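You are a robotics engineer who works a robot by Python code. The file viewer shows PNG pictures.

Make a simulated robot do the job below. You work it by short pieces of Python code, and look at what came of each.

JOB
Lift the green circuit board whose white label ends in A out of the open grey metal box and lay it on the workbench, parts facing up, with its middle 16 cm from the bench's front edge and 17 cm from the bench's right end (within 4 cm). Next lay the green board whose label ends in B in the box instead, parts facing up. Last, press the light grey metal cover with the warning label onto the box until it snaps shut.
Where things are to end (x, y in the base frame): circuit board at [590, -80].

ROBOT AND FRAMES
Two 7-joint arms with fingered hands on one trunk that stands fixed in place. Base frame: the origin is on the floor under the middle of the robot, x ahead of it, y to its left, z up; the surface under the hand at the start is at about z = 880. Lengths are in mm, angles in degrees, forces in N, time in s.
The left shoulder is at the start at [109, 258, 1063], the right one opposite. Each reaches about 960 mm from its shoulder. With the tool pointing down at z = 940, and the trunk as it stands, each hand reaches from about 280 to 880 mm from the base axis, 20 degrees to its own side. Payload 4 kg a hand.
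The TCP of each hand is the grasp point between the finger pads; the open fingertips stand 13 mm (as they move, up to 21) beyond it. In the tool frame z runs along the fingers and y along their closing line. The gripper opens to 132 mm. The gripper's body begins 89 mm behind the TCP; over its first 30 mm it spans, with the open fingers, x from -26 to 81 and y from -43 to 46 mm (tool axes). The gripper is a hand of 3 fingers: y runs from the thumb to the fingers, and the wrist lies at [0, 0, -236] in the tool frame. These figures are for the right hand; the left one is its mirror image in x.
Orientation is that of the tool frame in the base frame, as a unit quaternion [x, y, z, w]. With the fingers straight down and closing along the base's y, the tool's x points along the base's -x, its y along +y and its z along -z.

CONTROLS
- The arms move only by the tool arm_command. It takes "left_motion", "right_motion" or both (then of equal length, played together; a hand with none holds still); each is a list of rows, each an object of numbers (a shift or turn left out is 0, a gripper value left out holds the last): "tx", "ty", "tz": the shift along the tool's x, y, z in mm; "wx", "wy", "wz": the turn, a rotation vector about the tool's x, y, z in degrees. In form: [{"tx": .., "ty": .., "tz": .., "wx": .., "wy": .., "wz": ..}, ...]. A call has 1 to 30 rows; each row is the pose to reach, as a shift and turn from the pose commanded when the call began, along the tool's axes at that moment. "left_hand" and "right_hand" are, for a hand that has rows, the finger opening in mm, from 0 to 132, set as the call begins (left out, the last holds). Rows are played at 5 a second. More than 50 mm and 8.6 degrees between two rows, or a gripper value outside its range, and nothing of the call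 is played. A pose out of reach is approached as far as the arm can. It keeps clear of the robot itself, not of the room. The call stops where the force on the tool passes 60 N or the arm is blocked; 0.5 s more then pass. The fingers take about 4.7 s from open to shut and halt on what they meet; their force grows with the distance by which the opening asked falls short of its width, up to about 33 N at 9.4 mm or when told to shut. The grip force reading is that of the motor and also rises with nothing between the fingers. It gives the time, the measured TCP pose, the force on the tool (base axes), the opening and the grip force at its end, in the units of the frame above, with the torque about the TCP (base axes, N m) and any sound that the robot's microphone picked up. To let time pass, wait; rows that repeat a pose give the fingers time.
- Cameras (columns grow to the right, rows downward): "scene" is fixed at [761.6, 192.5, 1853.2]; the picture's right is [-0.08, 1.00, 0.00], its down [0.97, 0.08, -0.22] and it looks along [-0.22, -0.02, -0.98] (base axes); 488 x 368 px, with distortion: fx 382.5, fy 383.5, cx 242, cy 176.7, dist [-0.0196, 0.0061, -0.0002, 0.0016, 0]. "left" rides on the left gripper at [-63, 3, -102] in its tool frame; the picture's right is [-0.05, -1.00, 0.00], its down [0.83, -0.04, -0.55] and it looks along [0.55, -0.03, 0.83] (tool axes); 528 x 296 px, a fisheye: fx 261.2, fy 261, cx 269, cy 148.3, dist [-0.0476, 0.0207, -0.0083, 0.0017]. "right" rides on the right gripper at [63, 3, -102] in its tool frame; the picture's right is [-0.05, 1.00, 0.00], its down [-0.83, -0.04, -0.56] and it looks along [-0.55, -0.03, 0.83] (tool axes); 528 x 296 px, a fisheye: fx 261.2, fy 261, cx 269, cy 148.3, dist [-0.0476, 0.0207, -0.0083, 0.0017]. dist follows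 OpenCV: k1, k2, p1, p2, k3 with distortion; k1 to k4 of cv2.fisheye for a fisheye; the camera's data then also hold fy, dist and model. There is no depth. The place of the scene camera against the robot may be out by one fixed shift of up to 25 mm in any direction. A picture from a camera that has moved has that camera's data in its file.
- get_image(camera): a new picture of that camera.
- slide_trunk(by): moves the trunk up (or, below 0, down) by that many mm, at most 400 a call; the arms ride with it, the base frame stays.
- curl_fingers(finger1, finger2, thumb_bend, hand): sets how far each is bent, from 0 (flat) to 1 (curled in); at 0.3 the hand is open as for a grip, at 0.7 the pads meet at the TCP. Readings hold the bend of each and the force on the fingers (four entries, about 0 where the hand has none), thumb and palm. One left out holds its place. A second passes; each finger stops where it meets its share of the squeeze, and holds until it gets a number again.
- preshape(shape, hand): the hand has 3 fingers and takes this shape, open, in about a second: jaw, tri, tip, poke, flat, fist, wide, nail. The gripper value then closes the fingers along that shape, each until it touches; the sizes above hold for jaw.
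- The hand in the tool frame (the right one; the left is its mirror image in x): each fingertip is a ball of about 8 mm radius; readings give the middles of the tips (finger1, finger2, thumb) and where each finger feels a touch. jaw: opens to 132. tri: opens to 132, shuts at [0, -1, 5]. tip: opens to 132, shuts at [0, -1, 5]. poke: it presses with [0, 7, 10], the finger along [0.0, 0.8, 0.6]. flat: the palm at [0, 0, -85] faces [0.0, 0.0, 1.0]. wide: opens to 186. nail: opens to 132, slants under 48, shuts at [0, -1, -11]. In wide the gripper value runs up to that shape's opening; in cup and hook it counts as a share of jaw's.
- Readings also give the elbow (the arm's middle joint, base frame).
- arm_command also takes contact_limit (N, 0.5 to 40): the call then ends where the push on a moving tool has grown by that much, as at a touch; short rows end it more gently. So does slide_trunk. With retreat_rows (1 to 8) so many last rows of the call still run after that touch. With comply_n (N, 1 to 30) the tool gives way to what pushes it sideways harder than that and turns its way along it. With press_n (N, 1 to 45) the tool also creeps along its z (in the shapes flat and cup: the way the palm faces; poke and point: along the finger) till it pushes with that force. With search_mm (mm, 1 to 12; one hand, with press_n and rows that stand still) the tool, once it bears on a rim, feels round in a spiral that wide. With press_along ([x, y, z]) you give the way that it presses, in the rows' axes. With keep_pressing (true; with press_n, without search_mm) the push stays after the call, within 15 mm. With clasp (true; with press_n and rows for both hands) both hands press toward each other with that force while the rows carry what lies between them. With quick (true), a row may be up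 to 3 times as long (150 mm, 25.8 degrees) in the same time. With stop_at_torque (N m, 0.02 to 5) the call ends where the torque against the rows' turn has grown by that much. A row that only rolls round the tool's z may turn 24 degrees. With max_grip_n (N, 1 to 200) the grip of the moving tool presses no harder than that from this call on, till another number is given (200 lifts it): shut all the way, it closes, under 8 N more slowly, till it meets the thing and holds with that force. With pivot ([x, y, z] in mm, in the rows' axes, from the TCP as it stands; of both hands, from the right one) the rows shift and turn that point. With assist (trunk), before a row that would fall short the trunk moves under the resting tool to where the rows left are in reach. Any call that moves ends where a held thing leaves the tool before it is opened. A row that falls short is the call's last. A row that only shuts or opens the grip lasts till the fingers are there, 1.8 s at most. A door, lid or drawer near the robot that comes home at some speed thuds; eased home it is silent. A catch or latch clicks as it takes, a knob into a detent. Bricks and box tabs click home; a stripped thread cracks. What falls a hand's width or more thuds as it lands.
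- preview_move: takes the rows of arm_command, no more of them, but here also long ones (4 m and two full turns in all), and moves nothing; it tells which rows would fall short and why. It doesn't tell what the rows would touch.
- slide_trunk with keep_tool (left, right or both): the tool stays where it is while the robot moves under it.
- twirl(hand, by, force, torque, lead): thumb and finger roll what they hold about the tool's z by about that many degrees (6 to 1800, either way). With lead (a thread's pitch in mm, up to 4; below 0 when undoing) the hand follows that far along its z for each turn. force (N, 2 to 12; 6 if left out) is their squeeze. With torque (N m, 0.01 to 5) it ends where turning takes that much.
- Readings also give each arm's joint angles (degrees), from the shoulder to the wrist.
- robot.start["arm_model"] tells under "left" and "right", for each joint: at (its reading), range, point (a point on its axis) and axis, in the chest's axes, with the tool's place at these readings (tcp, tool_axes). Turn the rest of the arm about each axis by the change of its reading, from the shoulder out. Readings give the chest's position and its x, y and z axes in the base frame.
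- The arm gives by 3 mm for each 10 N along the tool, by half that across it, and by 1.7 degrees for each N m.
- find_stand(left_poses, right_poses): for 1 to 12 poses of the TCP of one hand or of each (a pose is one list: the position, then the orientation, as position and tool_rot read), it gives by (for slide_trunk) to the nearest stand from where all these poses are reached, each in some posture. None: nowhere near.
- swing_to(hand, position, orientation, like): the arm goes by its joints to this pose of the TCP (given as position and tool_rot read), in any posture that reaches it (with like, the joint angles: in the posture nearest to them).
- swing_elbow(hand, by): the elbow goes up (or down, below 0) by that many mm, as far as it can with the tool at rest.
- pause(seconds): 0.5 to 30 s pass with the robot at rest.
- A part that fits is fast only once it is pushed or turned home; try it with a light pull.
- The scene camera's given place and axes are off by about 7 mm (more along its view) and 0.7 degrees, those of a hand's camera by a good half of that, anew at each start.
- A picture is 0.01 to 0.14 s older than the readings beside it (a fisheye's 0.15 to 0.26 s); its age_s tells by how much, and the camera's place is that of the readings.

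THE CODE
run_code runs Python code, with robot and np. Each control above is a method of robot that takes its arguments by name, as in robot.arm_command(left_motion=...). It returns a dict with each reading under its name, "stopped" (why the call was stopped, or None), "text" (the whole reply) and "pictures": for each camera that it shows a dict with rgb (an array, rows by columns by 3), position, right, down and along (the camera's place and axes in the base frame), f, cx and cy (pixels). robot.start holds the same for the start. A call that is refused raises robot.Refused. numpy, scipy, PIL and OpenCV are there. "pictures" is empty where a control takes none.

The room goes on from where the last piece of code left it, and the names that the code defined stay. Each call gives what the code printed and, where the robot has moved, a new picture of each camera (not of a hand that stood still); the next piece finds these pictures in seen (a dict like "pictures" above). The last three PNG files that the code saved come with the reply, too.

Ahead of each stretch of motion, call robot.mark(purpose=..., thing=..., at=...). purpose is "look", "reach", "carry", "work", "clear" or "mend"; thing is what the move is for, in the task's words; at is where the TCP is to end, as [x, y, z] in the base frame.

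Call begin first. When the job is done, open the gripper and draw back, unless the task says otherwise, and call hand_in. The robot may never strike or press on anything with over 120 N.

Request:
begin()

```text
The code runs in /workdir/runs/start0.
time: 0.0
left_position: [524.5, 364.0, 1161.2]
left_tool_rot: [-0.001, 1.0, -0.001, -0.002]
left_ft_force: [0.9, 0.3, 0.3]
left_moment: [-0.01, 0.03, 0.01]
left_gripper_width: 131.9
left_grip_force: 0.1
left_shape: jaw
left_bend: [0.3, 0.3, 0.3]
left_finger forces: [0.1, 0.1, 0.1, 0.0, 0.0, 0.1]
left_fingertips: [[-11.7, 74.6, 5.3], [12.1, 74.0, 5.3], [-1.1, -75.1, 3.8]]
left_joint angles: [165.0, 57.7, -117.7, 83.1, -63.7, 115.5, -66.0]
left_elbow: [231.2, 532.7, 1226.6]
right_position: [532.2, -35.0, 1090.6]
right_tool_rot: [0.0, 1.0, -0.001, -0.001]
right_ft_force: [0.0, -0.9, -0.6]
right_moment: [-0.01, 0.0, 0.02]
right_gripper_width: 132.1
right_grip_force: 0.1
right_shape: jaw
right_bend: [0.3, 0.3, 0.3]
right_finger forces: [0.0, 0.1, 0.0, 0.1, 0.0, 0.0]
right_fingertips: [[12.9, 73.4, 5.9], [-12.2, 73.8, 4.6], [-0.2, -74.5, 4.4]]
right_joint angles: [122.7, 23.0, -65.7, 102.6, 112.0, -115.2, -2.4]
right_elbow: [415.6, -360.8, 1161.0]
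trunk travel left (down, up): [-115.0, 347.0]
chest position: [77.1, 1.2, 1074.1]
chest axes: [[0.9521, -0.0006, -0.3059], [0.0002, 1.0, -0.0013], [0.3059, 0.0012, 0.9521]]
at 0 s; pictures: scene, right, left
```

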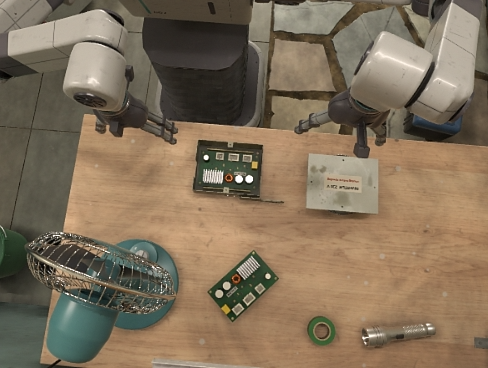

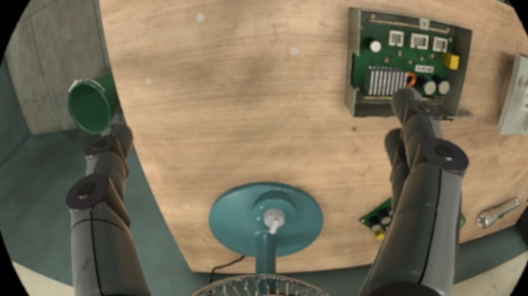

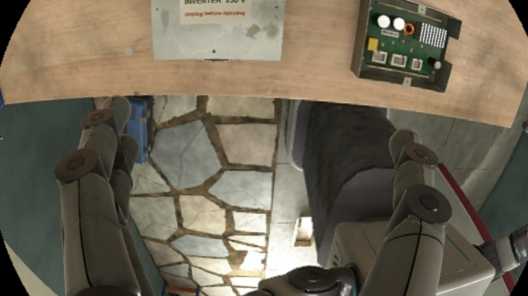

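```python
from PIL import Image
import cv2, json
S=robot.start
print(S.keys())
for k,p in S['pictures'].items():
    print(k,{a:(b if a!='rgb' else b.shape) for a,b in p.items()})
print(S['arm_model'])
def up(img,box,s,name):
    x0,y0,x1,y1=box
    im=Image.fromarray(img[y0:y1,x0:x1]).resize(((x1-x0)*s,(y1-y0)*s),Image.BICUBIC); im.save(name)
up(S['pictures']['scene']['rgb'],(170,120,390,340),5,'a.png')
up(S['pictures']['right']['rgb'],(330,0,528,140),6,'b.png')
up(S['pictures']['left']['rgb'],(130,0,480,120),4,'c.png')
```

```text
dict_keys(['stopped', 'text', 'time', 'left_position', 'left_tool_rot', 'left_ft_force', 'left_moment', 'left_gripper_width', 'left_grip_force', 'left_shape', 'left_bend', 'left_finger forces', 'left_fingertips', 'left_joint angles', 'left_elbow', 'right_position', 'right_tool_rot', 'right_ft_force', 'right_moment', 'right_gripper_width', 'right_grip_force', 'right_shape', 'right_bend', 'right_finger forces', 'right_fingertips', 'right_joint angles', 'right_elbow', 'trunk travel left (down, up)', 'chest position', 'chest axes', 'pictures', 'arm_model'])
scene {'position': array([ 761.6,  192.5, 1853.2]), 'right': array([-0.0833,  0.9965,  0.    ]), 'down': array([ 0.9725,  0.0813, -0.2183]), 'along': array([-0.2176, -0.0182, -0.9759]), 'f': 382.5, 'cx': 242.0, 'cy': 176.7, 'fy': 383.5, 'dist': array([-0.0196,  0.0061, -0.0002,  0.0016,  0.    ]), 'model': 'radial', 'age_s': 0.047, 'rgb': (368, 488, 3)}
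right {'position': array([ 467.9,  -31.9, 1192.5]), 'right': array([ 0.0521,  0.9986, -0.0016]), 'down': array([ 0.832 , -0.0425,  0.5533]), 'along': array([ 0.5524, -0.0301, -0.833 ]), 'f': 261.2, 'cx': 269.0, 'cy': 148.3, 'fy': 261.0, 'dist': array([-0.0476,  0.0207, -0.0083,  0.0017]), 'model': 'fisheye', 'age_s': 0.195, 'rgb': (296, 528, 3)}
left {'position': array([ 587.2,  367.5, 1264.4]), 'right': array([ 5.070e-02, -9.987e-01,  1.000e-04]), 'down': array([-0.8295, -0.042 ,  0.5569]), 'along': array([-0.5562, -0.0284, -0.8306]), 'f': 261.2, 'cx': 269.0, 'cy': 148.3, 'fy': 261.0, 'dist': array([-0.0476,  0.0207, -0.0083,  0.0017]), 'model': 'fisheye', 'age_s': 0.224, 'rgb': (296, 528, 3)}
{'left': {'at': [165.04, 57.75, -117.72, 83.1, -63.69, 115.46, -65.98], 'range': [[-66.0, 170.0], [-23.0, 147.0], [-147.0, 147.0], [2.0, 144.0], [-164.0, 164.0], [-115.0, 115.0], [-172.0, 172.0]], 'point': [[34.1, 183.3, -0.1], [34.1, 256.8, 0.0], [47.8, 342.9, 52.7], [100.0, 528.9, 194.8], [179.4, 513.3, 287.8], [319.1, 360.6, 447.6], [336.1, 360.7, 395.3]], 'axis': [[0.0004, -1.0, -0.0012], [-0.9675, -0.0007, 0.253], [-0.1347, -0.8451, -0.5174], [0.7568, 0.2493, -0.6042], [-0.6511, 0.3679, -0.6638], [0.3864, 0.9135, 0.1274], [-0.31, -0.0014, 0.9507]], 'slides': [False, False, False, False, False, False, False], 'tcp': [392.4, 361.0, 222.9], 'tool_axes': [[-0.9508, -0.0003, -0.31], [-0.0007, 1.0, 0.0013], [0.31, 0.0014, -0.9507]]}, 'right': {'at': [122.7, 22.97, -65.72, 102.58, 111.95, -115.2, -2.43], 'range': [[-66.0, 170.0], [-23.0, 147.0], [-147.0, 147.0], [2.0, 144.0], [-164.0, 164.0], [-115.0, 115.0], [-172.0, 172.0]], 'point': [[34.3, -186.0, -0.6], [34.3, -259.6, -0.6], [113.0, -299.4, 50.4], [298.9, -365.8, 186.5], [311.8, -264.4, 255.4], [349.4, -38.3, 381.3], [366.4, -38.3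, 329.0]], 'axis': [[0.0004, -1.0, -0.0012], [0.5446, 0.0013, -0.8387], [0.7723, -0.3906, 0.5009], [-0.6309, -0.3797, 0.6766], [-0.0959, 0.9036, 0.4176], [0.95, -0.0423, 0.3095], [0.3098, 0.0011, -0.9508]], 'slides': [False, False, False, False, False, False, False], 'tcp': [422.6, -38.1, 156.6], 'tool_axes': [[-0.9508, -0.0001, -0.3098], [-0.0005, 1.0, 0.001], [0.3098, 0.0011, -0.9508]]}}
at 0 s; pictures: a.png, b.png, c.png
```

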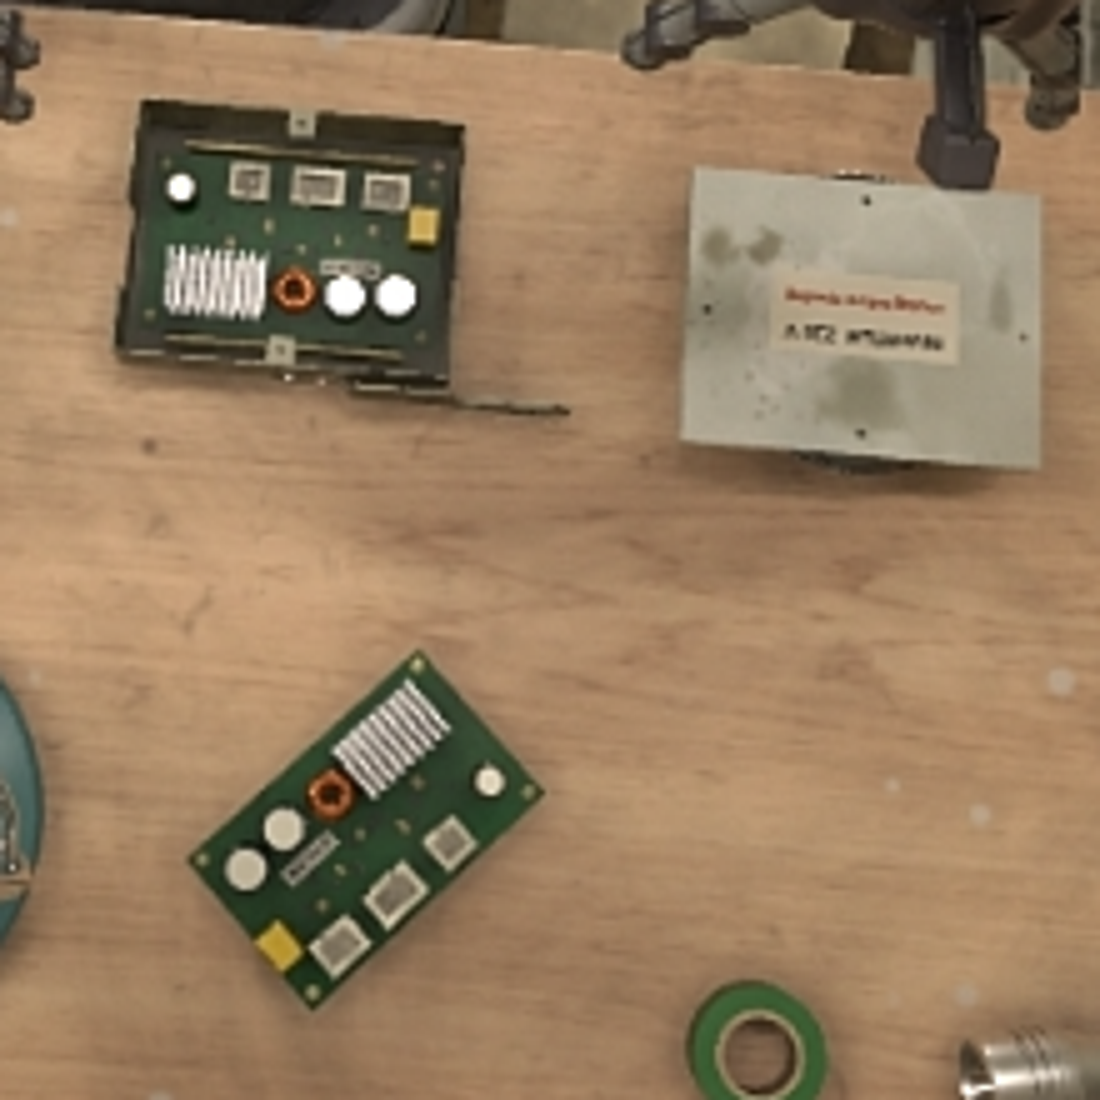

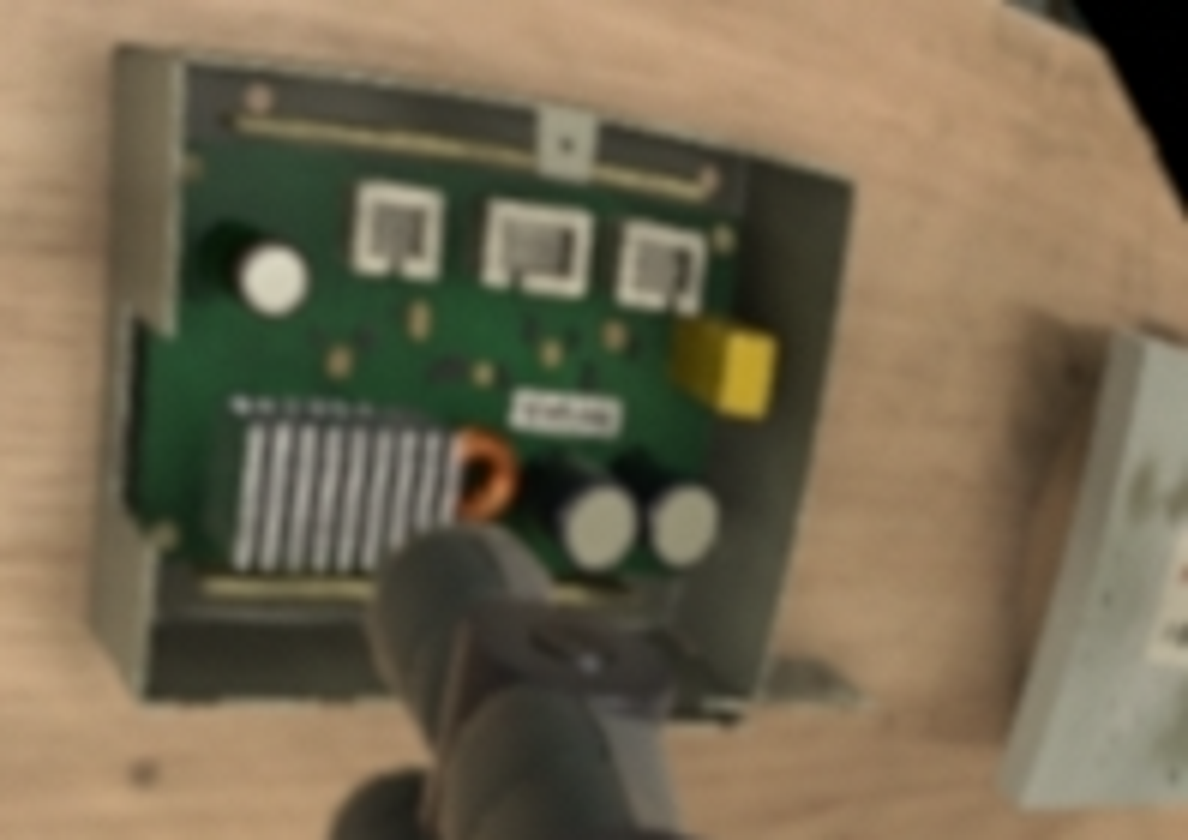

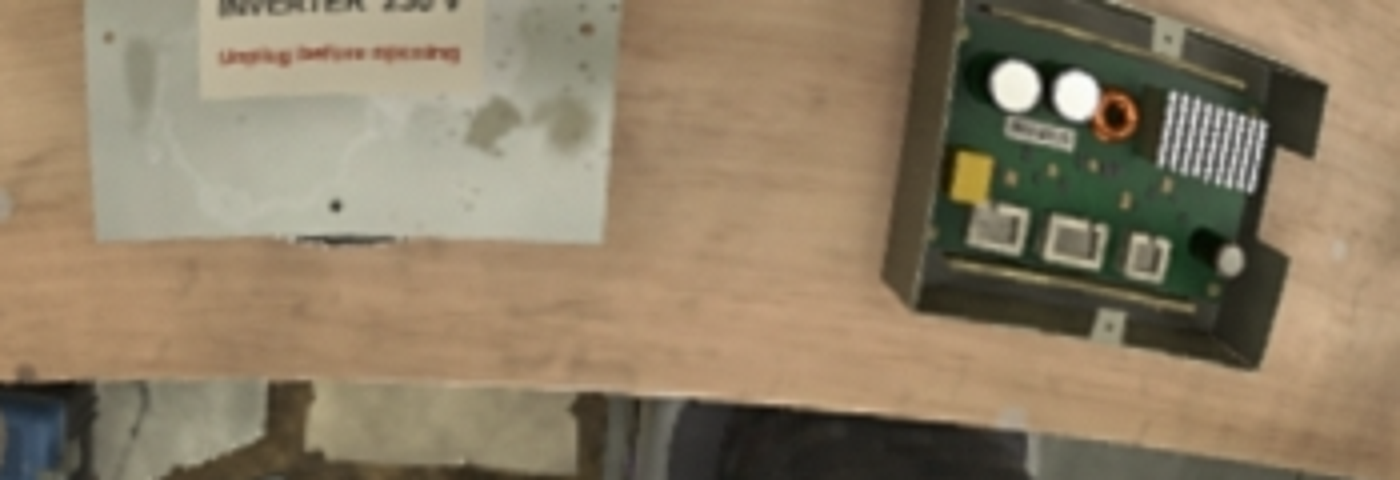

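```python
from scipy.spatial.transform import Rotation as Rot
def KD(c): return np.array([[c['f'],0,c['cx']],[0,c['fy'],c['cy']],[0,0,1.]]),np.array(c['dist'],float)
def CR(c):
    M=np.stack([c['right'],c['down'],c['along']],1); u,s,vt=np.linalg.svd(M); return u@vt
def ray(c,uv):
    K,D=KD(c); p=np.array(uv,float).reshape(-1,1,2)
    n=(cv2.fisheye.undistortPoints(p,K,D) if c['model']=='fisheye' else cv2.undistortPoints(p,K,D)).reshape(-1,2)
    d=np.c_[n,np.ones(len(n))]@CR(c).T
    d/=np.linalg.norm(d,axis=1)[:,None]
    return d[0] if len(d)==1 else d
def proj(c,P):
    K,D=KD(c); Q=(np.array(P,float).reshape(-1,3)-c['position'])@CR(c)
    if c['model']=='fisheye':
        r=np.hypot(Q[:,0],Q[:,1]); th=np.arctan2(r,Q[:,2]); td=th*(1+D[0]*th**2+D[1]*th**4+D[2]*th**6+D[3]*th**8)
        s=td/np.maximum(r,1e-9); return np.c_[K[0,0]*Q[:,0]*s+K[0,2],K[1,1]*Q[:,1]*s+K[1,2]]
    return cv2.projectPoints(Q.reshape(-1,1,3),np.zeros(3),np.zeros(3),K,D)[0].reshape(-1,2)
def onz(c,uv,z):
    d=ray(c,uv); return c['position']+d*(z-c['position'][2])/d[2]
def tri(obs):
    A=np.zeros((3,3));b=np.zeros(3)
    for c,uv in obs:
        d=ray(c,uv);M=np.eye(3)-np.outer(d,d);A+=M;b+=M@c['position']
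    P=np.linalg.solve(A,b)
    return P.round(1),[ (proj(c,P)[0]-uv).round(1).tolist() for c,uv in obs]
def ortho(c,x0,x1,y0,y1,z,s,name=None,grid=20):
    xs=np.arange(x0,x1,1/s);ys=np.arange(y0,y1,1/s)
    X,Y=np.meshgrid(xs,ys,indexing='ij')
    uv=proj(c,np.c_[X.ravel(),Y.ravel(),np.full(X.size,z)]).astype(np.float32)
    im=cv2.remap(c['rgb'],uv[:,0].reshape(X.shape),uv[:,1].reshape(X.shape),cv2.INTER_CUBIC)
    if grid:
        for x in range(int(np.ceil(x0/grid)*grid),int(x1),grid):
            cv2.putText(im,str(x),(0,int((x-x0)*s)+4),0,0.4,(0,255,255),1)
            for y in range(int(np.ceil(y0/grid)*grid),int(y1),grid):
                cv2.circle(im,(int((y-y0)*s),int((x-x0)*s)),1,(255,0,255),-1)
        for y in range(int(np.ceil(y0/grid)*grid),int(y1),grid):
            cv2.putText(im,str(y),(int((y-y0)*s)-10,12),0,0.4,(0,255,255),1)
    if name: Image.fromarray(im).save(name)
    return im
def avg(cam,n=6):
    ims=[robot.get_image(camera=cam)['pictures'][cam] for i in range(n)]
    c=dict(ims[-1]); c['rgb']=np.mean([i['rgb'] for i in ims],0).round().astype(np.uint8); return c
s0,r0,l0=[S['pictures'][k] for k in('scene','right','left')]
fs=lambda u,v:(170+(u+.5)/5-.5,120+(v+.5)/5-.5)
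fr=lambda u,v:(330+(u+.5)/6-.5,(v+.5)/6-.5)
fl=lambda u,v:(130+(u+.5)/4-.5,(v+.5)/4-.5)
pts={'tabnear':((302,123),(567,143),(1109,326)),
'smallcap':((181,187),(274,279),(1230,260)),
'cap1':((345,297),(599,527),(1075,95)),
'cap2':((396,295),(684,524),(1015,86)),
'yellow':((424,226),(748,374),(973,177)),
'coil':((294,288),(478,476),(1116,114)),
'conn2':((318,186),(538,248),(1075,241)),
'cornerNR':((141,101),(180,62),(1259,368)),
'cornerNL':((465,126),(853,182),(916,309)),
'label':((351,269),(566,414),(1040,133)),
}
for k,(a,b,c) in pts.items():
    print(k,tri([(s0,fs(*a)),(r0,fr(*b)),(l0,fl(*c))]),tri([(r0,fr(*b)),(l0,fl(*c))]))
ortho(s0,380,1050,-350,800,880,1.2,'a.png',50)
```

```text
tabnear (array([482.4, 143.6, 919. ]), [[2.0, 4.3], [-1.4, -2.8], [2.5, 5.5]]) (array([487.5, 148.4, 914.5]), [[-0.5, 1.3], [-0.4, 1.0]])
smallcap (array([518.4,  84.5, 909.7]), [[2.0, 4.3], [-1.4, -2.6], [2.3, 5.2]]) (array([523.9,  88.4, 904.2]), [[-0.4, 1.1], [-0.4, 0.7]])
cap1 (array([567.9, 172.9, 909.5]), [[2.0, 4.1], [-0.3, -1.6], [3.3, 6.0]]) (array([573.9, 177.7, 903.8]), [[-0.4, 1.2], [-0.5, 0.9]])
cap2 (array([565.5, 198.2, 910. ]), [[2.0, 4.3], [-0.0, -1.5], [3.5, 6.4]]) (array([571.7, 203.3, 904.1]), [[-0.5, 1.3], [-0.6, 1.1]])
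yellow (array([528.2, 209.6, 909.6]), [[2.0, 4.2], [-0.4, -1.6], [3.2, 6.2]]) (array([533.7, 214.7, 904.4]), [[-0.6, 1.5], [-0.6, 1.4]])
coil (array([563. , 146. , 895.7]), [[2.0, 4.3], [-0.6, -1.2], [2.8, 6.3]]) (array([569.3, 150.5, 889.4]), [[-0.6, 1.7], [-0.7, 1.3]])
conn2 (array([508.5, 153.9, 895.7]), [[2.1, 4.3], [-1.0, -2.3], [2.8, 5.7]]) (array([514. , 158.7, 890.2]), [[-0.5, 1.3], [-0.5, 1.0]])
cornerNR (array([476.9,  60.1, 918.2]), [[1.9, 4.1], [-2.2, -2.7], [1.6, 4.8]]) (array([481.7,  63.7, 913.7]), [[-0.5, 1.5], [-0.5, 0.9]])
cornerNL (array([477.1, 226.5, 918.4]), [[2.1, 4.4], [-0.8, -2.4], [3.2, 6.0]]) (array([482.2, 231.9, 914. ]), [[-0.6, 1.3], [-0.5, 1.3]])
label (array([548.4, 173.9, 886.9]), [[1.9, 4.1], [-0.3, -1.7], [3.1, 5.6]]) (array([554.2, 178.6, 880.8]), [[-0.4, 1.1], [-0.5, 0.9]])
at 0 s; pictures: a.png
```

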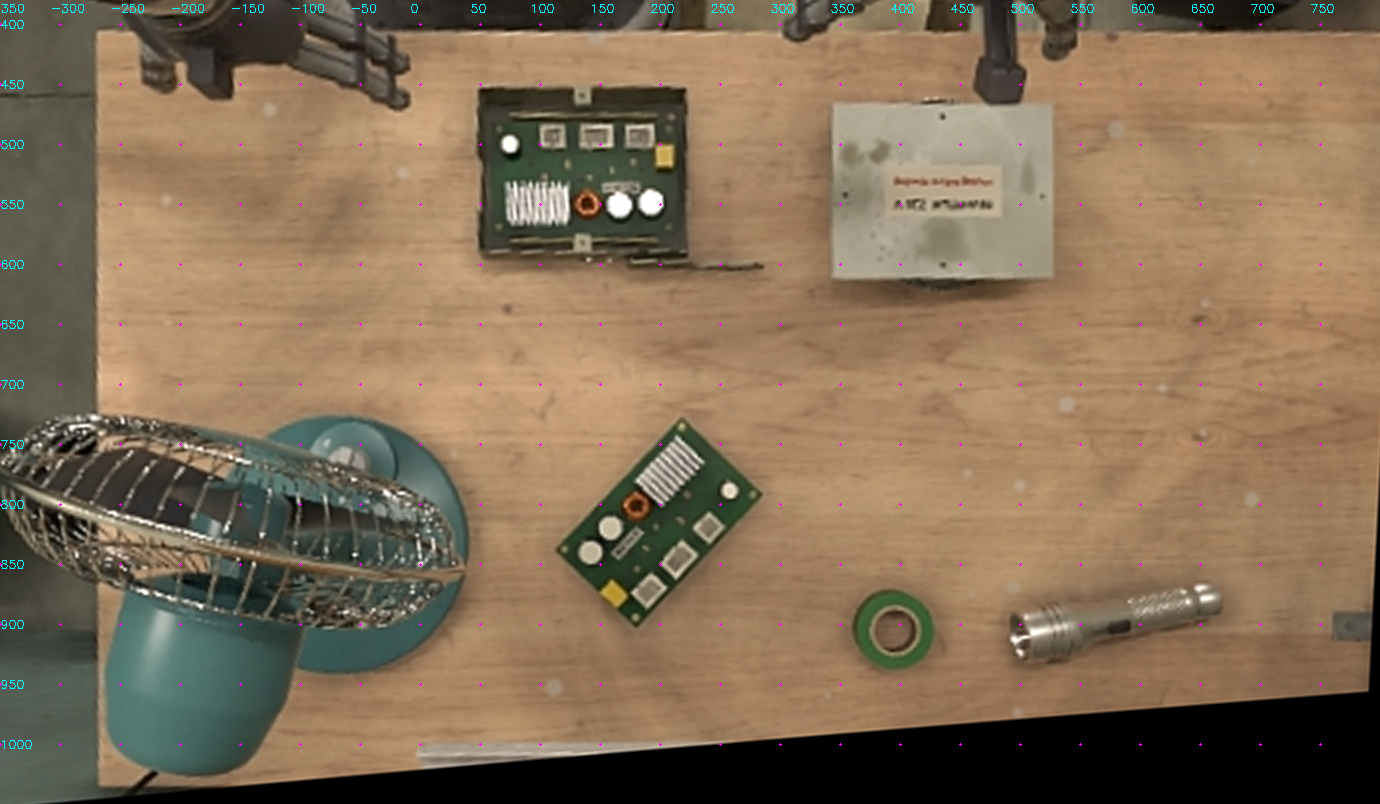

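```python
s0=avg('scene',8);r0=avg('right',8);l0=avg('left',8)
up(s0['rgb'],(185,130,295,215),11,'a.png')
up(r0['rgb'],(400,30,528,160),8,'b.png')
up(s0['rgb'],(295,140,390,225),11,'c.png')
print(robot.get_image(camera='scene')['text'])
```

```text
taken
at 0 s; pictures: a.png, b.png, c.png
```

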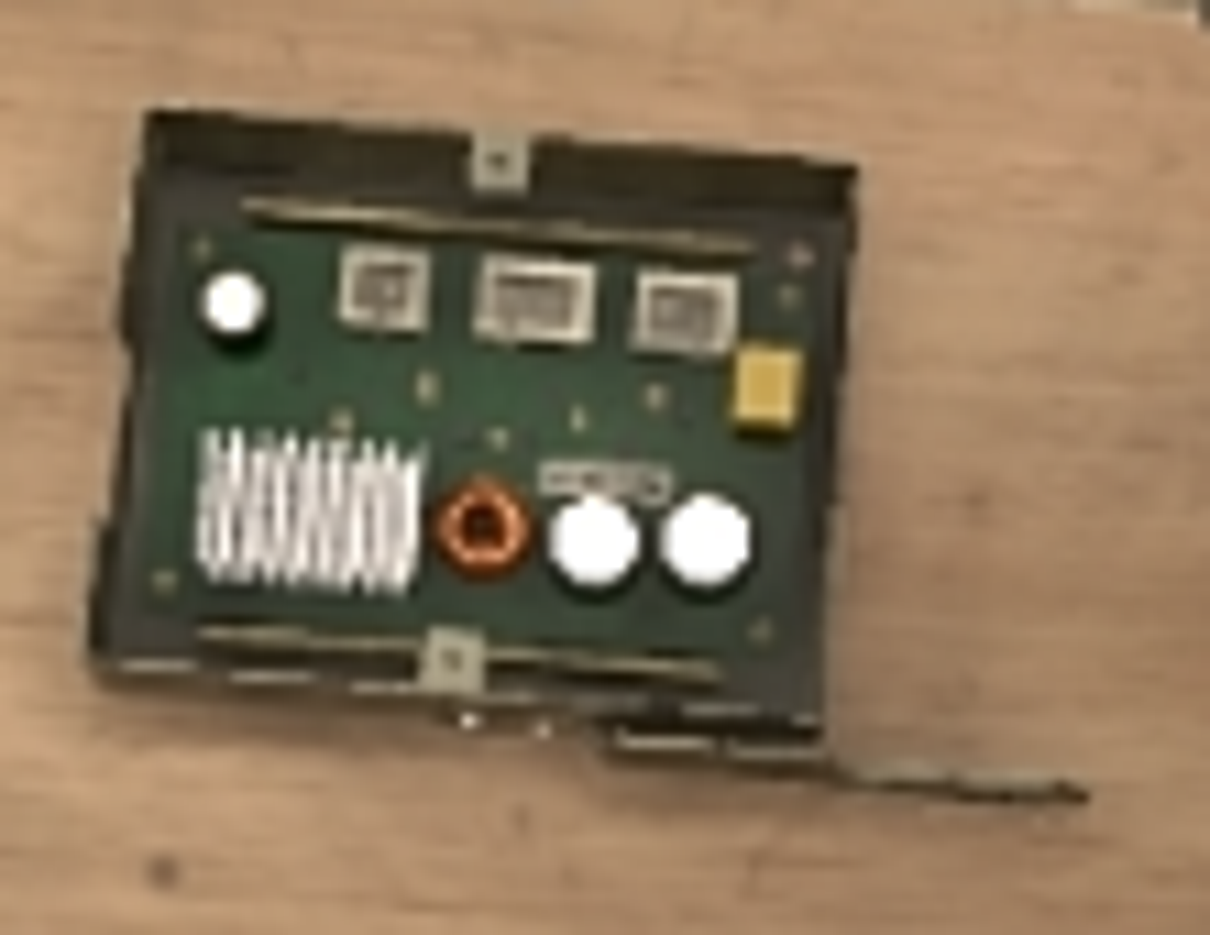

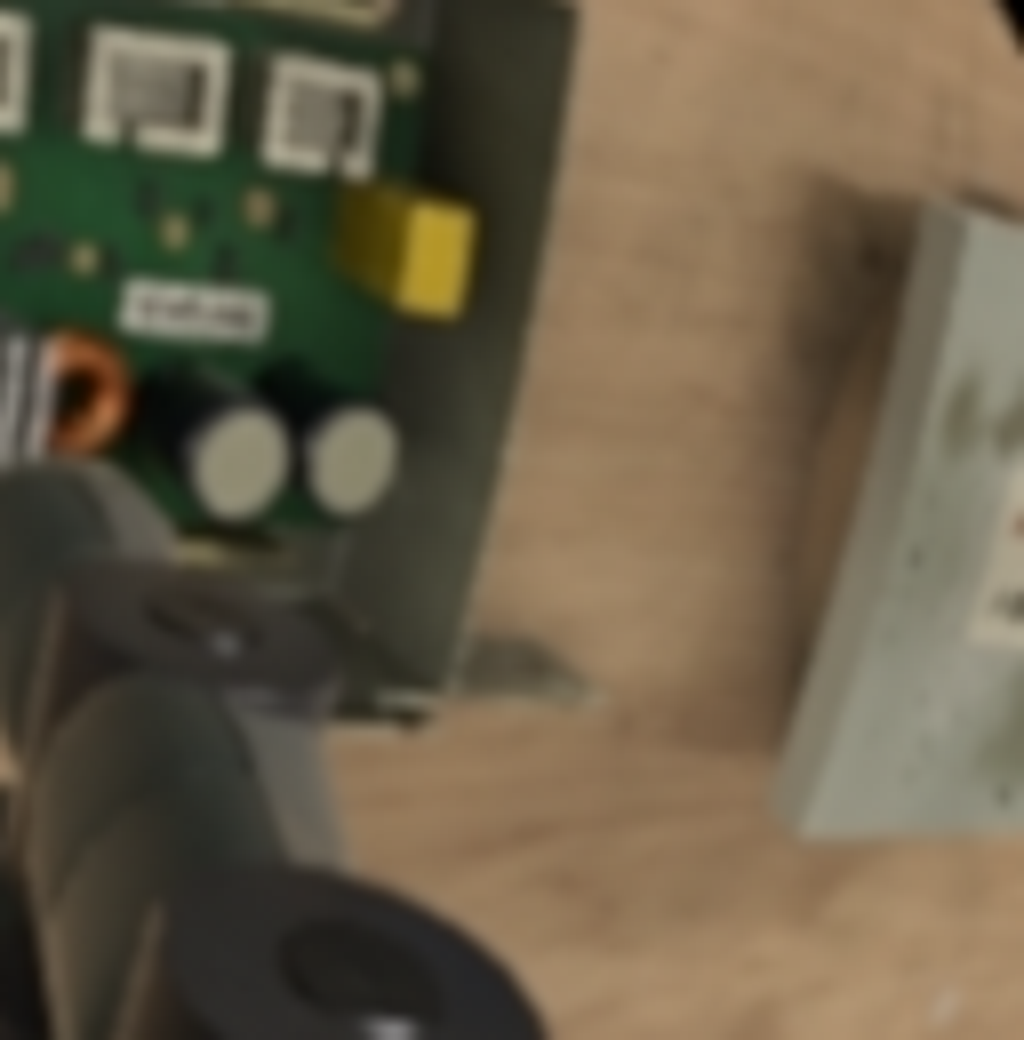

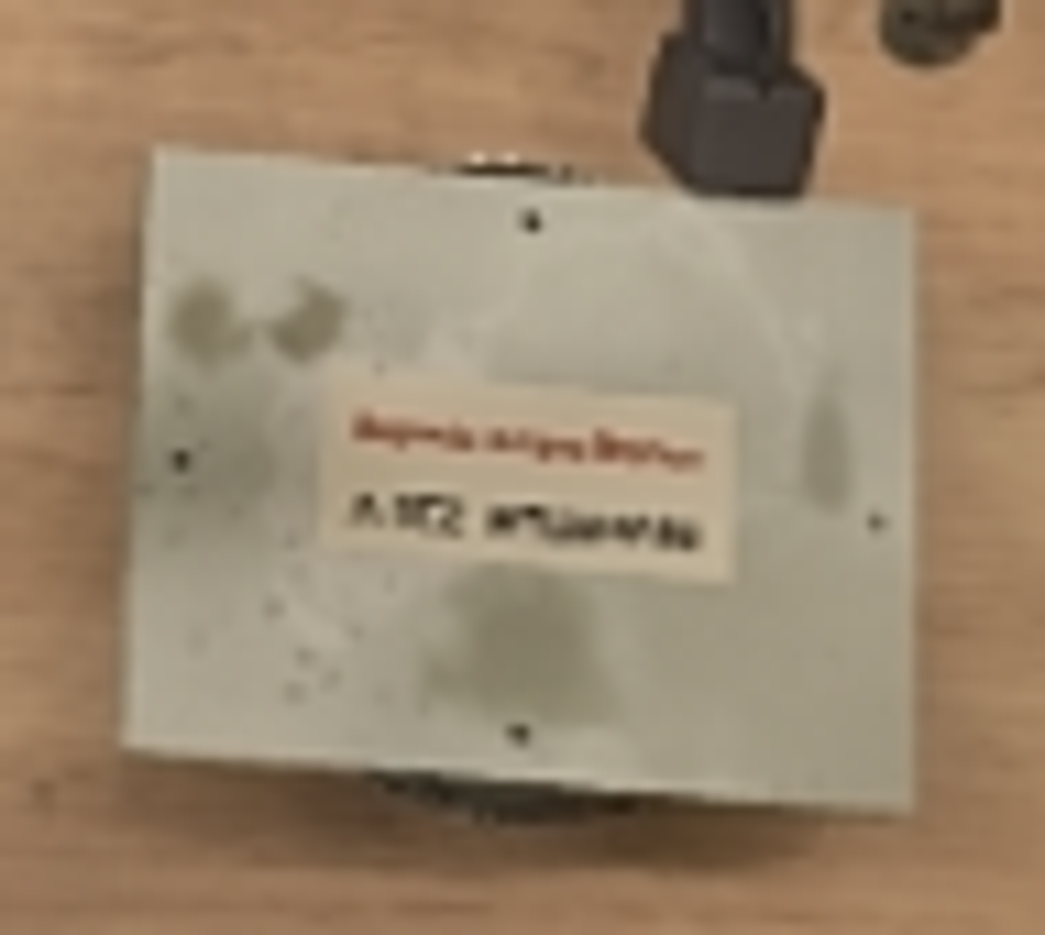

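```python
def F(box,s): return lambda u,v:(box[0]+(u+.5)/s-.5,box[1]+(v+.5)/s-.5)
# scene shift estimate from hand-camera points
from scipy.optimize import least_squares
P3={k:tri([(r0,fr(*b)),(l0,fl(*c))])[0] for k,(a,b,c) in pts.items()}
fb=F((400,30),8); fc=F((295,140),11)
print('cover NR',tri([(r0,fb(966,213)),(l0,fl(603,241))]))
print('sink',tri([(r0,fr(250,425)),(l0,fl(1254,192))]),tri([(r0,fr(238,570)),(l0,fl(1268,122))]),tri([(r0,fr(462,430)),(l0,fl(1158,165))]))
sc=dict(s0); sc['position']=s0['position']+np.array([21,12,0])
for k,(a,b,c) in pts.items(): print(k,(onz(sc,fs(*a),P3[k][2])-P3[k]).round(1))
for uv in [(154,147),(915,210),(912,808),(124,745)]: print('cover',onz(sc,fc(*uv),910).round(1))
for uv in [(419,649),(546,794),(313,1011),(187,861)]: print('B',onz(sc,fs(*uv),878).round(1))
for uv in [(411,680),(451,727),(374,799),(333,750)]: print('Bsink',onz(sc,fs(*uv),903).round(1))
R0=Rot.from_quat([0,1,0,0])
def RY(yaw): return Rot.from_euler('z',yaw,degrees=True)*R0
last=dict(S)
def pose(h): return np.array(last[h+'_position'],float),Rot.from_quat(last[h+'_tool_rot'])
def torows(p0,R_0,poses):
    rows=[]
    for p,R in poses:
        t=R_0.inv().apply(np.array(p)-p0); w=(R_0.inv()*R).as_rotvec(degrees=True)
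        rows.append(dict(tx=float(t[0]),ty=float(t[1]),tz=float(t[2]),wx=float(w[0]),wy=float(w[1]),wz=float(w[2])))
    return rows
def ease(n,a=0.25):
    t=np.linspace(0,1,1001); v=np.minimum(1,np.minimum(t,1-t)/a+0.15); s=np.cumsum(v); s=(s-s[0])/(s[-1]-s[0])
    return np.interp(np.arange(1,n+1)/n,t,s)
def path(p0,Ra,p1,Rb,via=(),step=35,astep=7.8,rspan=(0,1),nmin=2):
    C=np.array([p0,*via,p1],float); t=np.linspace(0,1,400)
    from math import comb
    m=len(C)-1; B=sum(comb(m,i)*(t**i*(1-t)**(m-i))[:,None]*C[i] for i in range(m+1))
    L=np.r_[0,np.cumsum(np.linalg.norm(np.diff(B,axis=0),axis=1))]+t*1e-6
    w=(Rb*Ra.inv()).as_rotvec()
    for n in range(nmin,31):
        s=ease(n); P=np.stack([np.interp(s*L[-1],L,B[:,i]) for i in range(3)],1)
        r=np.clip((s-rspan[0])/(rspan[1]-rspan[0]),0,1)
        if np.max(np.diff(np.r_[0,s]))*L[-1]<=step and np.max(np.diff(np.r_[0,r]))*np.degrees(np.linalg.norm(w))<=astep: break
    return [(P[i],Rot.from_rotvec(w*r[i])*Ra) for i in range(n)]
def plan(h,p1,Rb=None,**k):
    p0,Ra=pose(h); return torows(p0,Ra,path(p0,Ra,p1,Ra if Rb is None else Rb,**k))
def show(r,h):
    print('stopped',r['stopped'],'t',r['time'])
    for k in r:
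        if k.startswith(h) or 'sound' in k: print(' ',k,r[k])
    print('  ypr',(Rot.from_quat(r[h+'_tool_rot'])*R0.inv()).as_euler('zyx',degrees=True).round(2))
def cmd(h,rows,w=None,quiet=False,**k):
    a={h+'_motion':rows}
    if w is not None: a[h+'_hand']=w
    r=robot.arm_command(**a,**k); last.update(r)
    if not quiet: show(r,h)
    return r
print(robot.preview_move(right_motion=plan('right',[565,108,990],RY(90)))['text'])
print(robot.preview_move(left_motion=plan('left',[795,225,895],RY(-42)))['text'])
print(robot.preview_move(left_motion=plan('left',[569,108,895],RY(90)))['text'])
print(robot.preview_move(right_motion=plan('right',[795,225,895],RY(-42)))['text'])
```

```text
cover NR (array([498.7, 348.6, 925.1]), [[-0.7, 1.4], [-0.6, 1.9]])
sink (array([555. ,  85. , 905.4]), [[-0.5, 1.5], [-0.6, 0.9]]) (array([586.2,  85.4, 906.1]), [[-0.4, 1.3], [-0.6, 0.8]]) (array([554.2, 135.7, 904.3]), [[-0.6, 1.8], [-0.7, 1.3]])
tabnear [3.5 0.8 0. ]
smallcap [3.3 1.2 0. ]
cap1 [3.7 1.  0. ]
cap2 [2.8 1.1 0. ]
yellow [3.7 1.1 0. ]
coil [2.7 1.2 0. ]
conn2 [2.9 0.5 0. ]
cornerNR [4.2 1.8 0. ]
cornerNL [3.3 0.7 0. ]
label [3.3 1.3 0. ]
cover [496.  351.6 910. ]
cover [496.4 528.6 910. ]
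cover [636.  528.8 910. ]
cover [636.4 351.2 910. ]
B [748.5 230.3 878. ]
B [813.4 298.1 878. ]
B [924.1 192.4 878. ]
B [860.  124.6 878. ]
Bsink [764.5 226.9 903. ]
Bsink [785.1 247.9 903. ]
Bsink [821.9 213.5 903. ]
Bsink [800.7 191.8 903. ]
every row is in reach
right fingertips at the last pose, as now bent (base frame): [[491.0, 95.0, 986.0], [491.0, 119.0, 986.0], [640.0, 107.0, 987.0]]
every row is in reach
left fingertips at the last pose, as now bent (base frame): [[853.0, 271.0, 893.0], [835.0, 287.0, 893.0], [744.0, 168.0, 893.0]]
every row is in reach
left fingertips at the last pose, as now bent (base frame): [[495.0, 119.0, 891.0], [495.0, 95.0, 891.0], [644.0, 107.0, 893.0]]
right hand would fall short: row 10, 11, 12, 13, 14, 15 (row 10: the arm would meet the robot's body; short by 27.0 mm and 3.0 degrees; no clear posture reaches the last pose from here; with assist the robot looks for a place from which the rows are in reach)
right fingertips at the last pose, as now bent (base frame): [[835.0, 287.0, 892.0], [853.0, 271.0, 892.0], [745.0, 168.0, 892.0]]
at 0 s; pictures: scene
```

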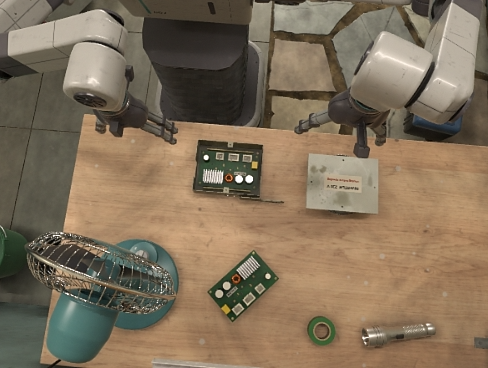

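```python
robot.mark(purpose='reach',thing='green circuit board A (by its heat sink)',at=[570,110,895])
r=cmd('right',plan('right',[570,110,975],RY(90),via=[[565,95,1060]]),w=50)
r1=avg('right',6); r1pose=pose('right'); l1=avg('left',4)
up(r1['rgb'],(0,0,528,296),3,'a.png')
up(l1['rgb'],(300,0,528,150),5,'b.png')
print({k:v for k,v in r1.items() if k!='rgb'})
```

```text
stopped None t 4.0
  right_position [568.6, 109.1, 976.3]
  right_tool_rot [0.707, -0.707, 0.001, 0.0]
  right_ft_force [0.1, 0.7, -0.6]
  right_moment [0.04, 0.0, -0.01]
  right_gripper_width 50.1
  right_grip_force 0.0
  right_shape jaw
  right_bend [0.55, 0.55, 0.55]
  right_finger forces [0.0, 0.0, 0.0, 0.0, 0.1, 0.0]
  right_fingertips [[12.3, 33.0, 5.1], [-12.5, 33.7, 4.3], [0.5, -34.1, 4.0]]
  right_joint angles [121.8, 4.2, -82.6, 87.8, 103.6, -98.7, -94.4]
  right_elbow [440.6, -253.7, 1152.4]
  right joints allow a turn about the tool's z of [290.0, -70.0]
  ypr [ 9.e+01 -8.e-02 -8.e-02]
{'position': array([ 564.8,   46. , 1076.9]), 'right': array([-0.9986,  0.0528, -0.0032]), 'down': array([0.0423, 0.8314, 0.5542]), 'along': array([ 0.0319,  0.5532, -0.8324]), 'f': 261.2, 'cx': 269.0, 'cy': 148.3, 'fy': 261.0, 'dist': array([-0.0476,  0.0207, -0.0083,  0.0017]), 'model': 'fisheye', 'age_s': 0.206}
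at 4 s; pictures: scene, right, a.png, b.png
```

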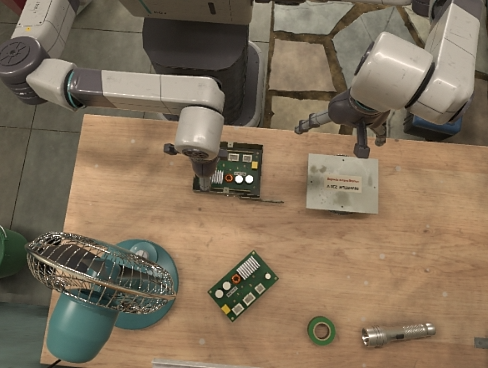

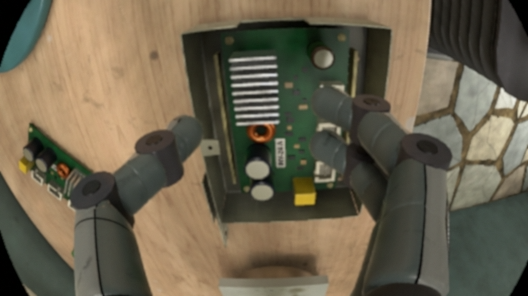

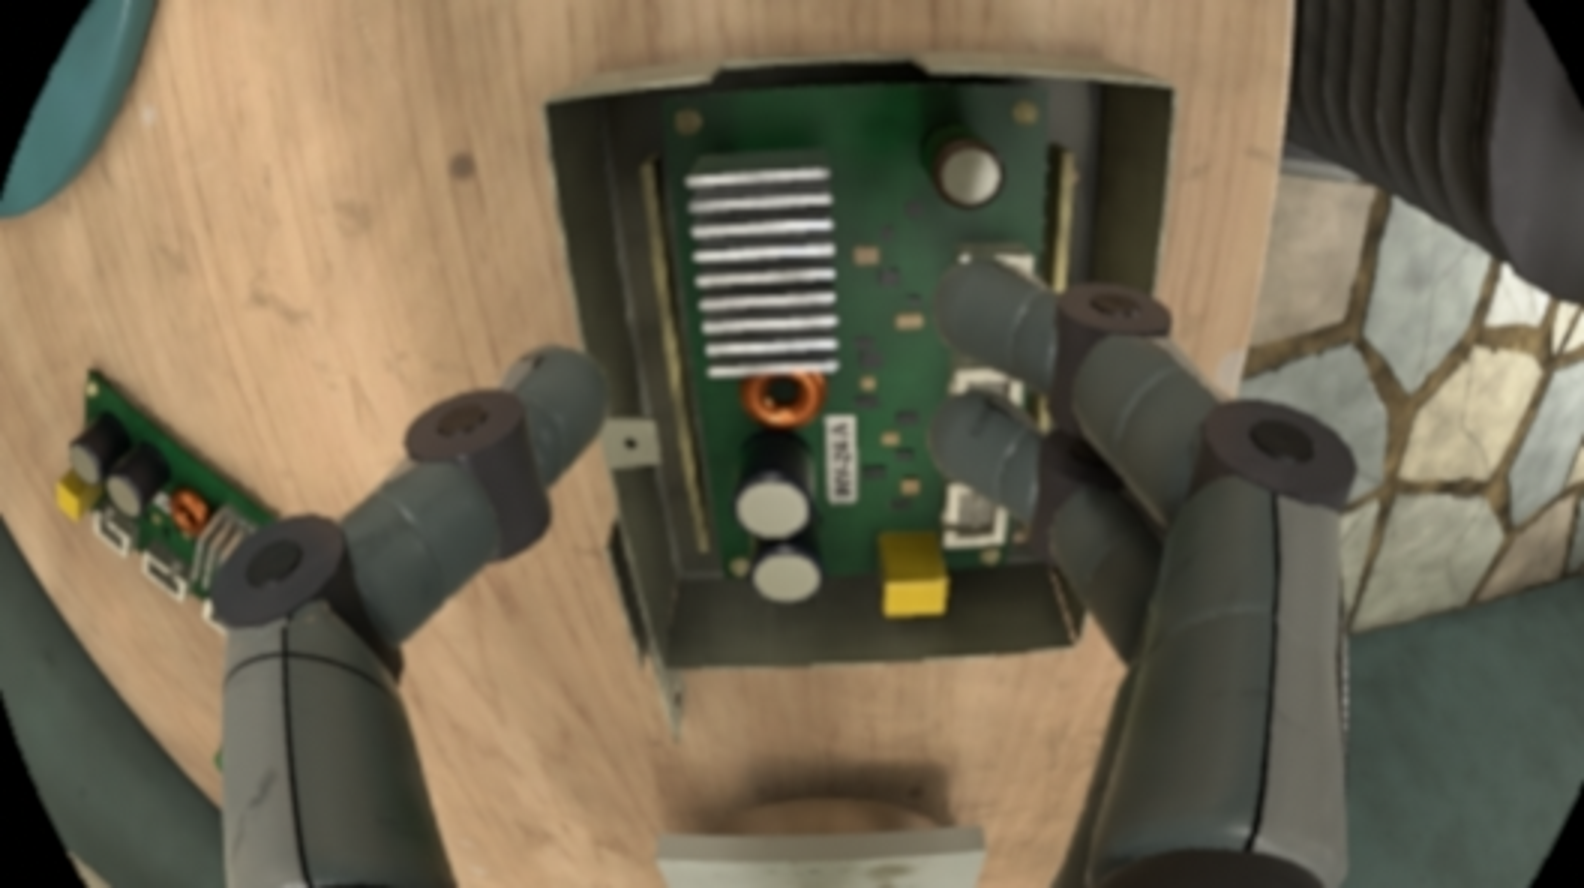

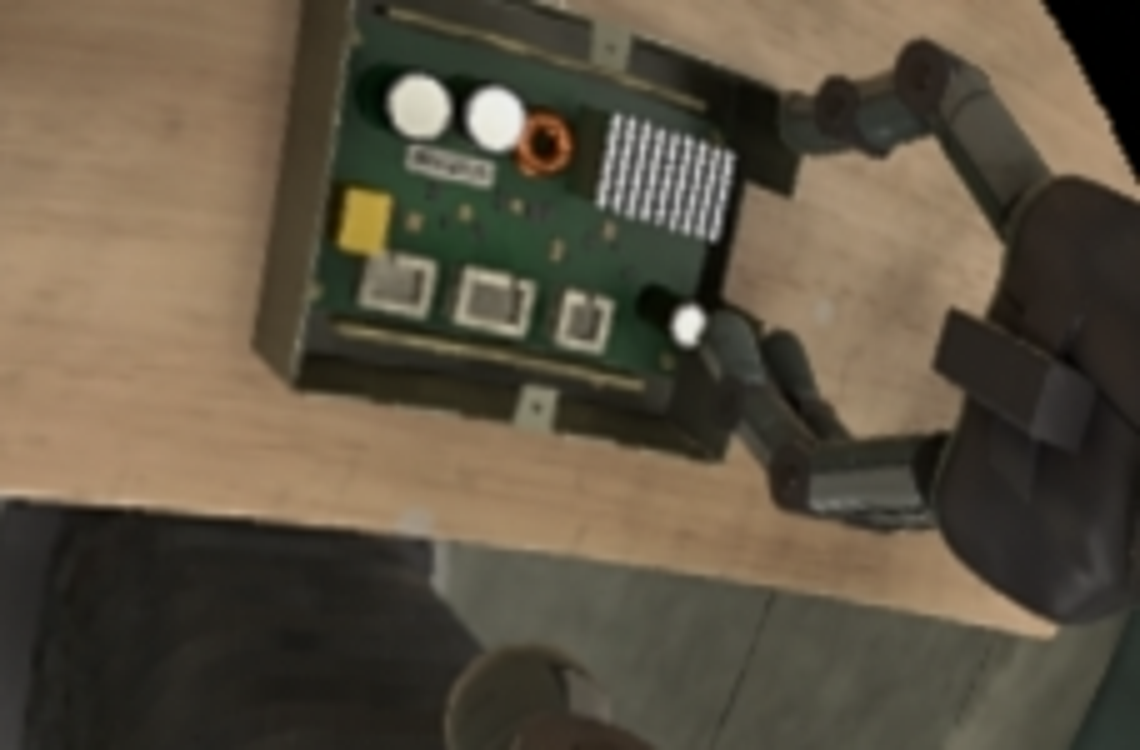

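```python
s1=avg('scene',4)
V={'s0':(s0,'scene'),'r0':(r0,'right'),'l0':(l0,'left'),'r1':(r1,'right')}
OB={}
def add(view,f,**k):
    for n,uv in k.items(): OB.setdefault(n,{})[view]=np.array(f(*uv))
for k,(a,b,c) in pts.items():
    add('s0',fs,**{k:a});add('r0',fr,**{k:b});add('l0',fl,**{k:c})
f3=F((0,0),3); fa=F((185,130),11); fl1=F((300,0),5)
add('r1',f3,smallcap=(970,176),cap1=(773,508),cap2=(786,577),yellow=(915,597),coil=(784,394),cornerNR=(1173,89),cornerNL=(1074,645),label=(842,459),tabfar=(630,442),cornerFR=(547,104),cornerFL=(667,668),
    hFR=(688,121),hNR=(1025,112),hFL=(739,567),hNL=(991,555),knot=(461,165),skNR=(829,173),skFR=(686,182),skNL=(838,366),skFL=(707,373),spot1=(149,116))
add('s0',fa,tabfar=(453,659),hFR=(163,579),hNR=(202,246),hFL=(762,631),hNL=(791,295),knot=(162,871))
add('r0',fr,cornerFR=(141,698),hNL=(722,238),knot=(143,773),skNR=(257,425),skFR=(242,571))
add('l0',fl1,tabfar=(611,48),hNR=(667,361),skNL=(601,206),skFL=(617,114),skNR=(715,241),skFR=(732,151))
FIX=[] # (view, known 3D point, uv, sigma px)
pr,Rr=r1pose
tips=np.array([[12,33.4,5],[-12,33.4,5],[0,-34,4]])
print(proj(r1,pr+Rr.apply(tips))*3+1, (proj(l0,pr+Rr.apply(tips))-[300,0])*5+2)
def adj(c,x,dv=None):
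    d=dict(c); M=CR(c)
    if dv is not None: x=x+dv
    d['position']=c['position']+M@x[:3]; M2=M@Rot.from_rotvec(np.radians(x[3:])).as_matrix()
    d['right'],d['down'],d['along']=M2.T; return d
CI={'scene':0,'right':1,'left':2}
def bundle(verbose=True):
    global CAL,PT,VA
    names=[n for n in OB if len(OB[n])>1]; vs=list(V)
    X0=np.concatenate([tri([(V[v][0],uv) for v,uv in OB[n].items()])[0] for n in names])
    nv=len(vs)
    def cams(x): return {v:adj(V[v][0],x[6*CI[V[v][1]]:][:6],x[18+6*i:24+6*i]) for i,v in enumerate(vs)}
    def res(x):
        C=cams(x); P=x[18+6*nv:].reshape(-1,3); o=[]
        for v in vs:
            idx=[i for i,n in enumerate(names) if v in OB[n]]
            if idx: o.append(((proj(C[v],P[idx])-np.array([OB[names[i]][v] for i in idx]))/0.35).ravel())
        for v,Q,uv,sg in FIX: o.append((proj(C[v],Q)[0]-uv)/sg)
        o.append(x[:6]/[15,15,15,.5,.5,.5]); o.append(x[6:18]/np.tile([2.3,2.3,3,.3,.3,.3],2)); o.append(x[18:18+6*nv]/np.tile([.4,.4,.4,.08,.08,.08],nv))
        o.append(np.array(EXTRA(dict(zip(names,P)))))
        return np.concatenate(o)
    s=least_squares(res,np.r_[np.zeros(18+6*nv),X0],loss='soft_l1',f_scale=2)
    x=s.x; CAL=x[:18].reshape(3,6); VA=cams(x); PT=dict(zip(names,x[18+6*nv:].reshape(-1,3)))
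    sd=np.sqrt(np.diag(np.linalg.inv(s.jac.T@s.jac)))[18+6*nv:].reshape(-1,3)
    print(CAL.round(2),'cost',s.cost)
    if verbose:
        for i,n in enumerate(names): print(n,PT[n].round(1),'sd',sd[i].round(1),{v:float(np.linalg.norm(proj(VA[v],PT[n])[0]-uv).round(1)) for v,uv in OB[n].items()})
EXTRA=lambda P:[0]
bundle()
up(r1['rgb'],(120,70,240,190),8,'a.png')
up(r1['rgb'],(300,70,420,190),8,'b.png')
```

```text
[[1021.47505706  332.59630201]
 [1009.12118408  461.48558146]
 [ 597.17133066  421.88245366]] [[792.28579436 359.31169288]
 [734.9738304  343.32084092]
 [814.65939175 128.68525585]]
[[ 6.400e+00  1.169e+01  5.310e+00 -3.700e-01  2.200e-01  2.100e-01]
 [ 5.330e+00  2.370e+00  2.730e+00 -3.900e-01  2.600e-01  2.300e-01]
 [ 1.340e+00  4.600e-01  3.000e-02 -8.000e-02  1.800e-01  1.000e-02]] cost 17.321006291506414
tabnear [491.2 150.2 923.3] sd [0.8 0.9 3. ] {'s0': 0.1, 'r0': 0.1, 'l0': 0.1}
smallcap [526.7  91.6 913.7] sd [0.7 0.7 3. ] {'s0': 0.1, 'r0': 0.2, 'l0': 0.3, 'r1': 0.1}
cap1 [575.4 178.9 913. ] sd [1.  1.1 3. ] {'s0': 0.3, 'r0': 0.1, 'l0': 0.1, 'r1': 0.1}
cap2 [573.5 204.  913.4] sd [1.  1.2 3. ] {'s0': 0.1, 'r0': 0.1, 'l0': 0.1, 'r1': 0.2}
yellow [536.3 215.1 913.2] sd [0.9 1.2 2.9] {'s0': 0.2, 'r0': 0.2, 'l0': 0.2, 'r1': 0.1}
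coil [570.8 152.3 899. ] sd [0.9 1.  3. ] {'s0': 0.1, 'r0': 0.4, 'l0': 0.5, 'r1': 0.0}
conn2 [517.1 160.3 899.9] sd [0.8 1.  3.1] {'s0': 0.2, 'r0': 0.1, 'l0': 0.1}
cornerNR [485.3  68.  923.7] sd [0.6 0.6 3. ] {'s0': 0.4, 'r0': 0.5, 'l0': 0.3, 'r1': 0.4}
cornerNL [486.1 232.  922.9] sd [0.9 1.3 2.9] {'s0': 0.0, 'r0': 0.1, 'l0': 0.0, 'r1': 0.0}
label [556.2 179.8 890.7] sd [0.9 1.1 3.1] {'s0': 0.2, 'r0': 0.3, 'l0': 0.1, 'r1': 0.1}
tabfar [606.8 148.9 923.7] sd [1.1 1.  2.9] {'r1': 0.1, 's0': 0.3, 'l0': 0.1}
cornerFR [612.3  67.8 922.6] sd [1.4 0.9 3.8] {'r1': 0.1, 'r0': 0.3}
hFR [588.4  79.7 894.9] sd [1.  0.8 3.8] {'r1': 0.0, 's0': 0.0}
hNR [508.8  80.5 892.3] sd [0.8 0.7 3.3] {'r1': 0.2, 's0': 0.3, 'l0': 0.4}
hFL [589.9 218.1 893.4] sd [1.1 1.5 3.2] {'r1': 0.1, 's0': 0.2}
hNL [508.9 219.3 892.1] sd [0.9 1.4 3.1] {'r1': 0.1, 's0': 0.1, 'r0': 0.1}
knot [653.8  85.1 881.5] sd [1.4 1.  3.4] {'r1': 0.1, 's0': 0.1, 'r0': 0.2}
skNR [556.7  89.8 915.2] sd [0.8 0.7 3. ] {'r1': 0.2, 'r0': 0.4, 'l0': 0.2}
skFR [587.1  89.8 915.1] sd [1.  0.8 3. ] {'r1': 0.2, 'r0': 0.2, 'l0': 0.3}
skNL [556.8 136.7 914. ] sd [0.9 0.9 3. ] {'r1': 0.1, 'l0': 0.3}
skFL [587.6 136.7 914.1] sd [1.  0.9 3. ] {'r1': 0.1, 'l0': 0.2}
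at 4 s; pictures: a.png, b.png
```

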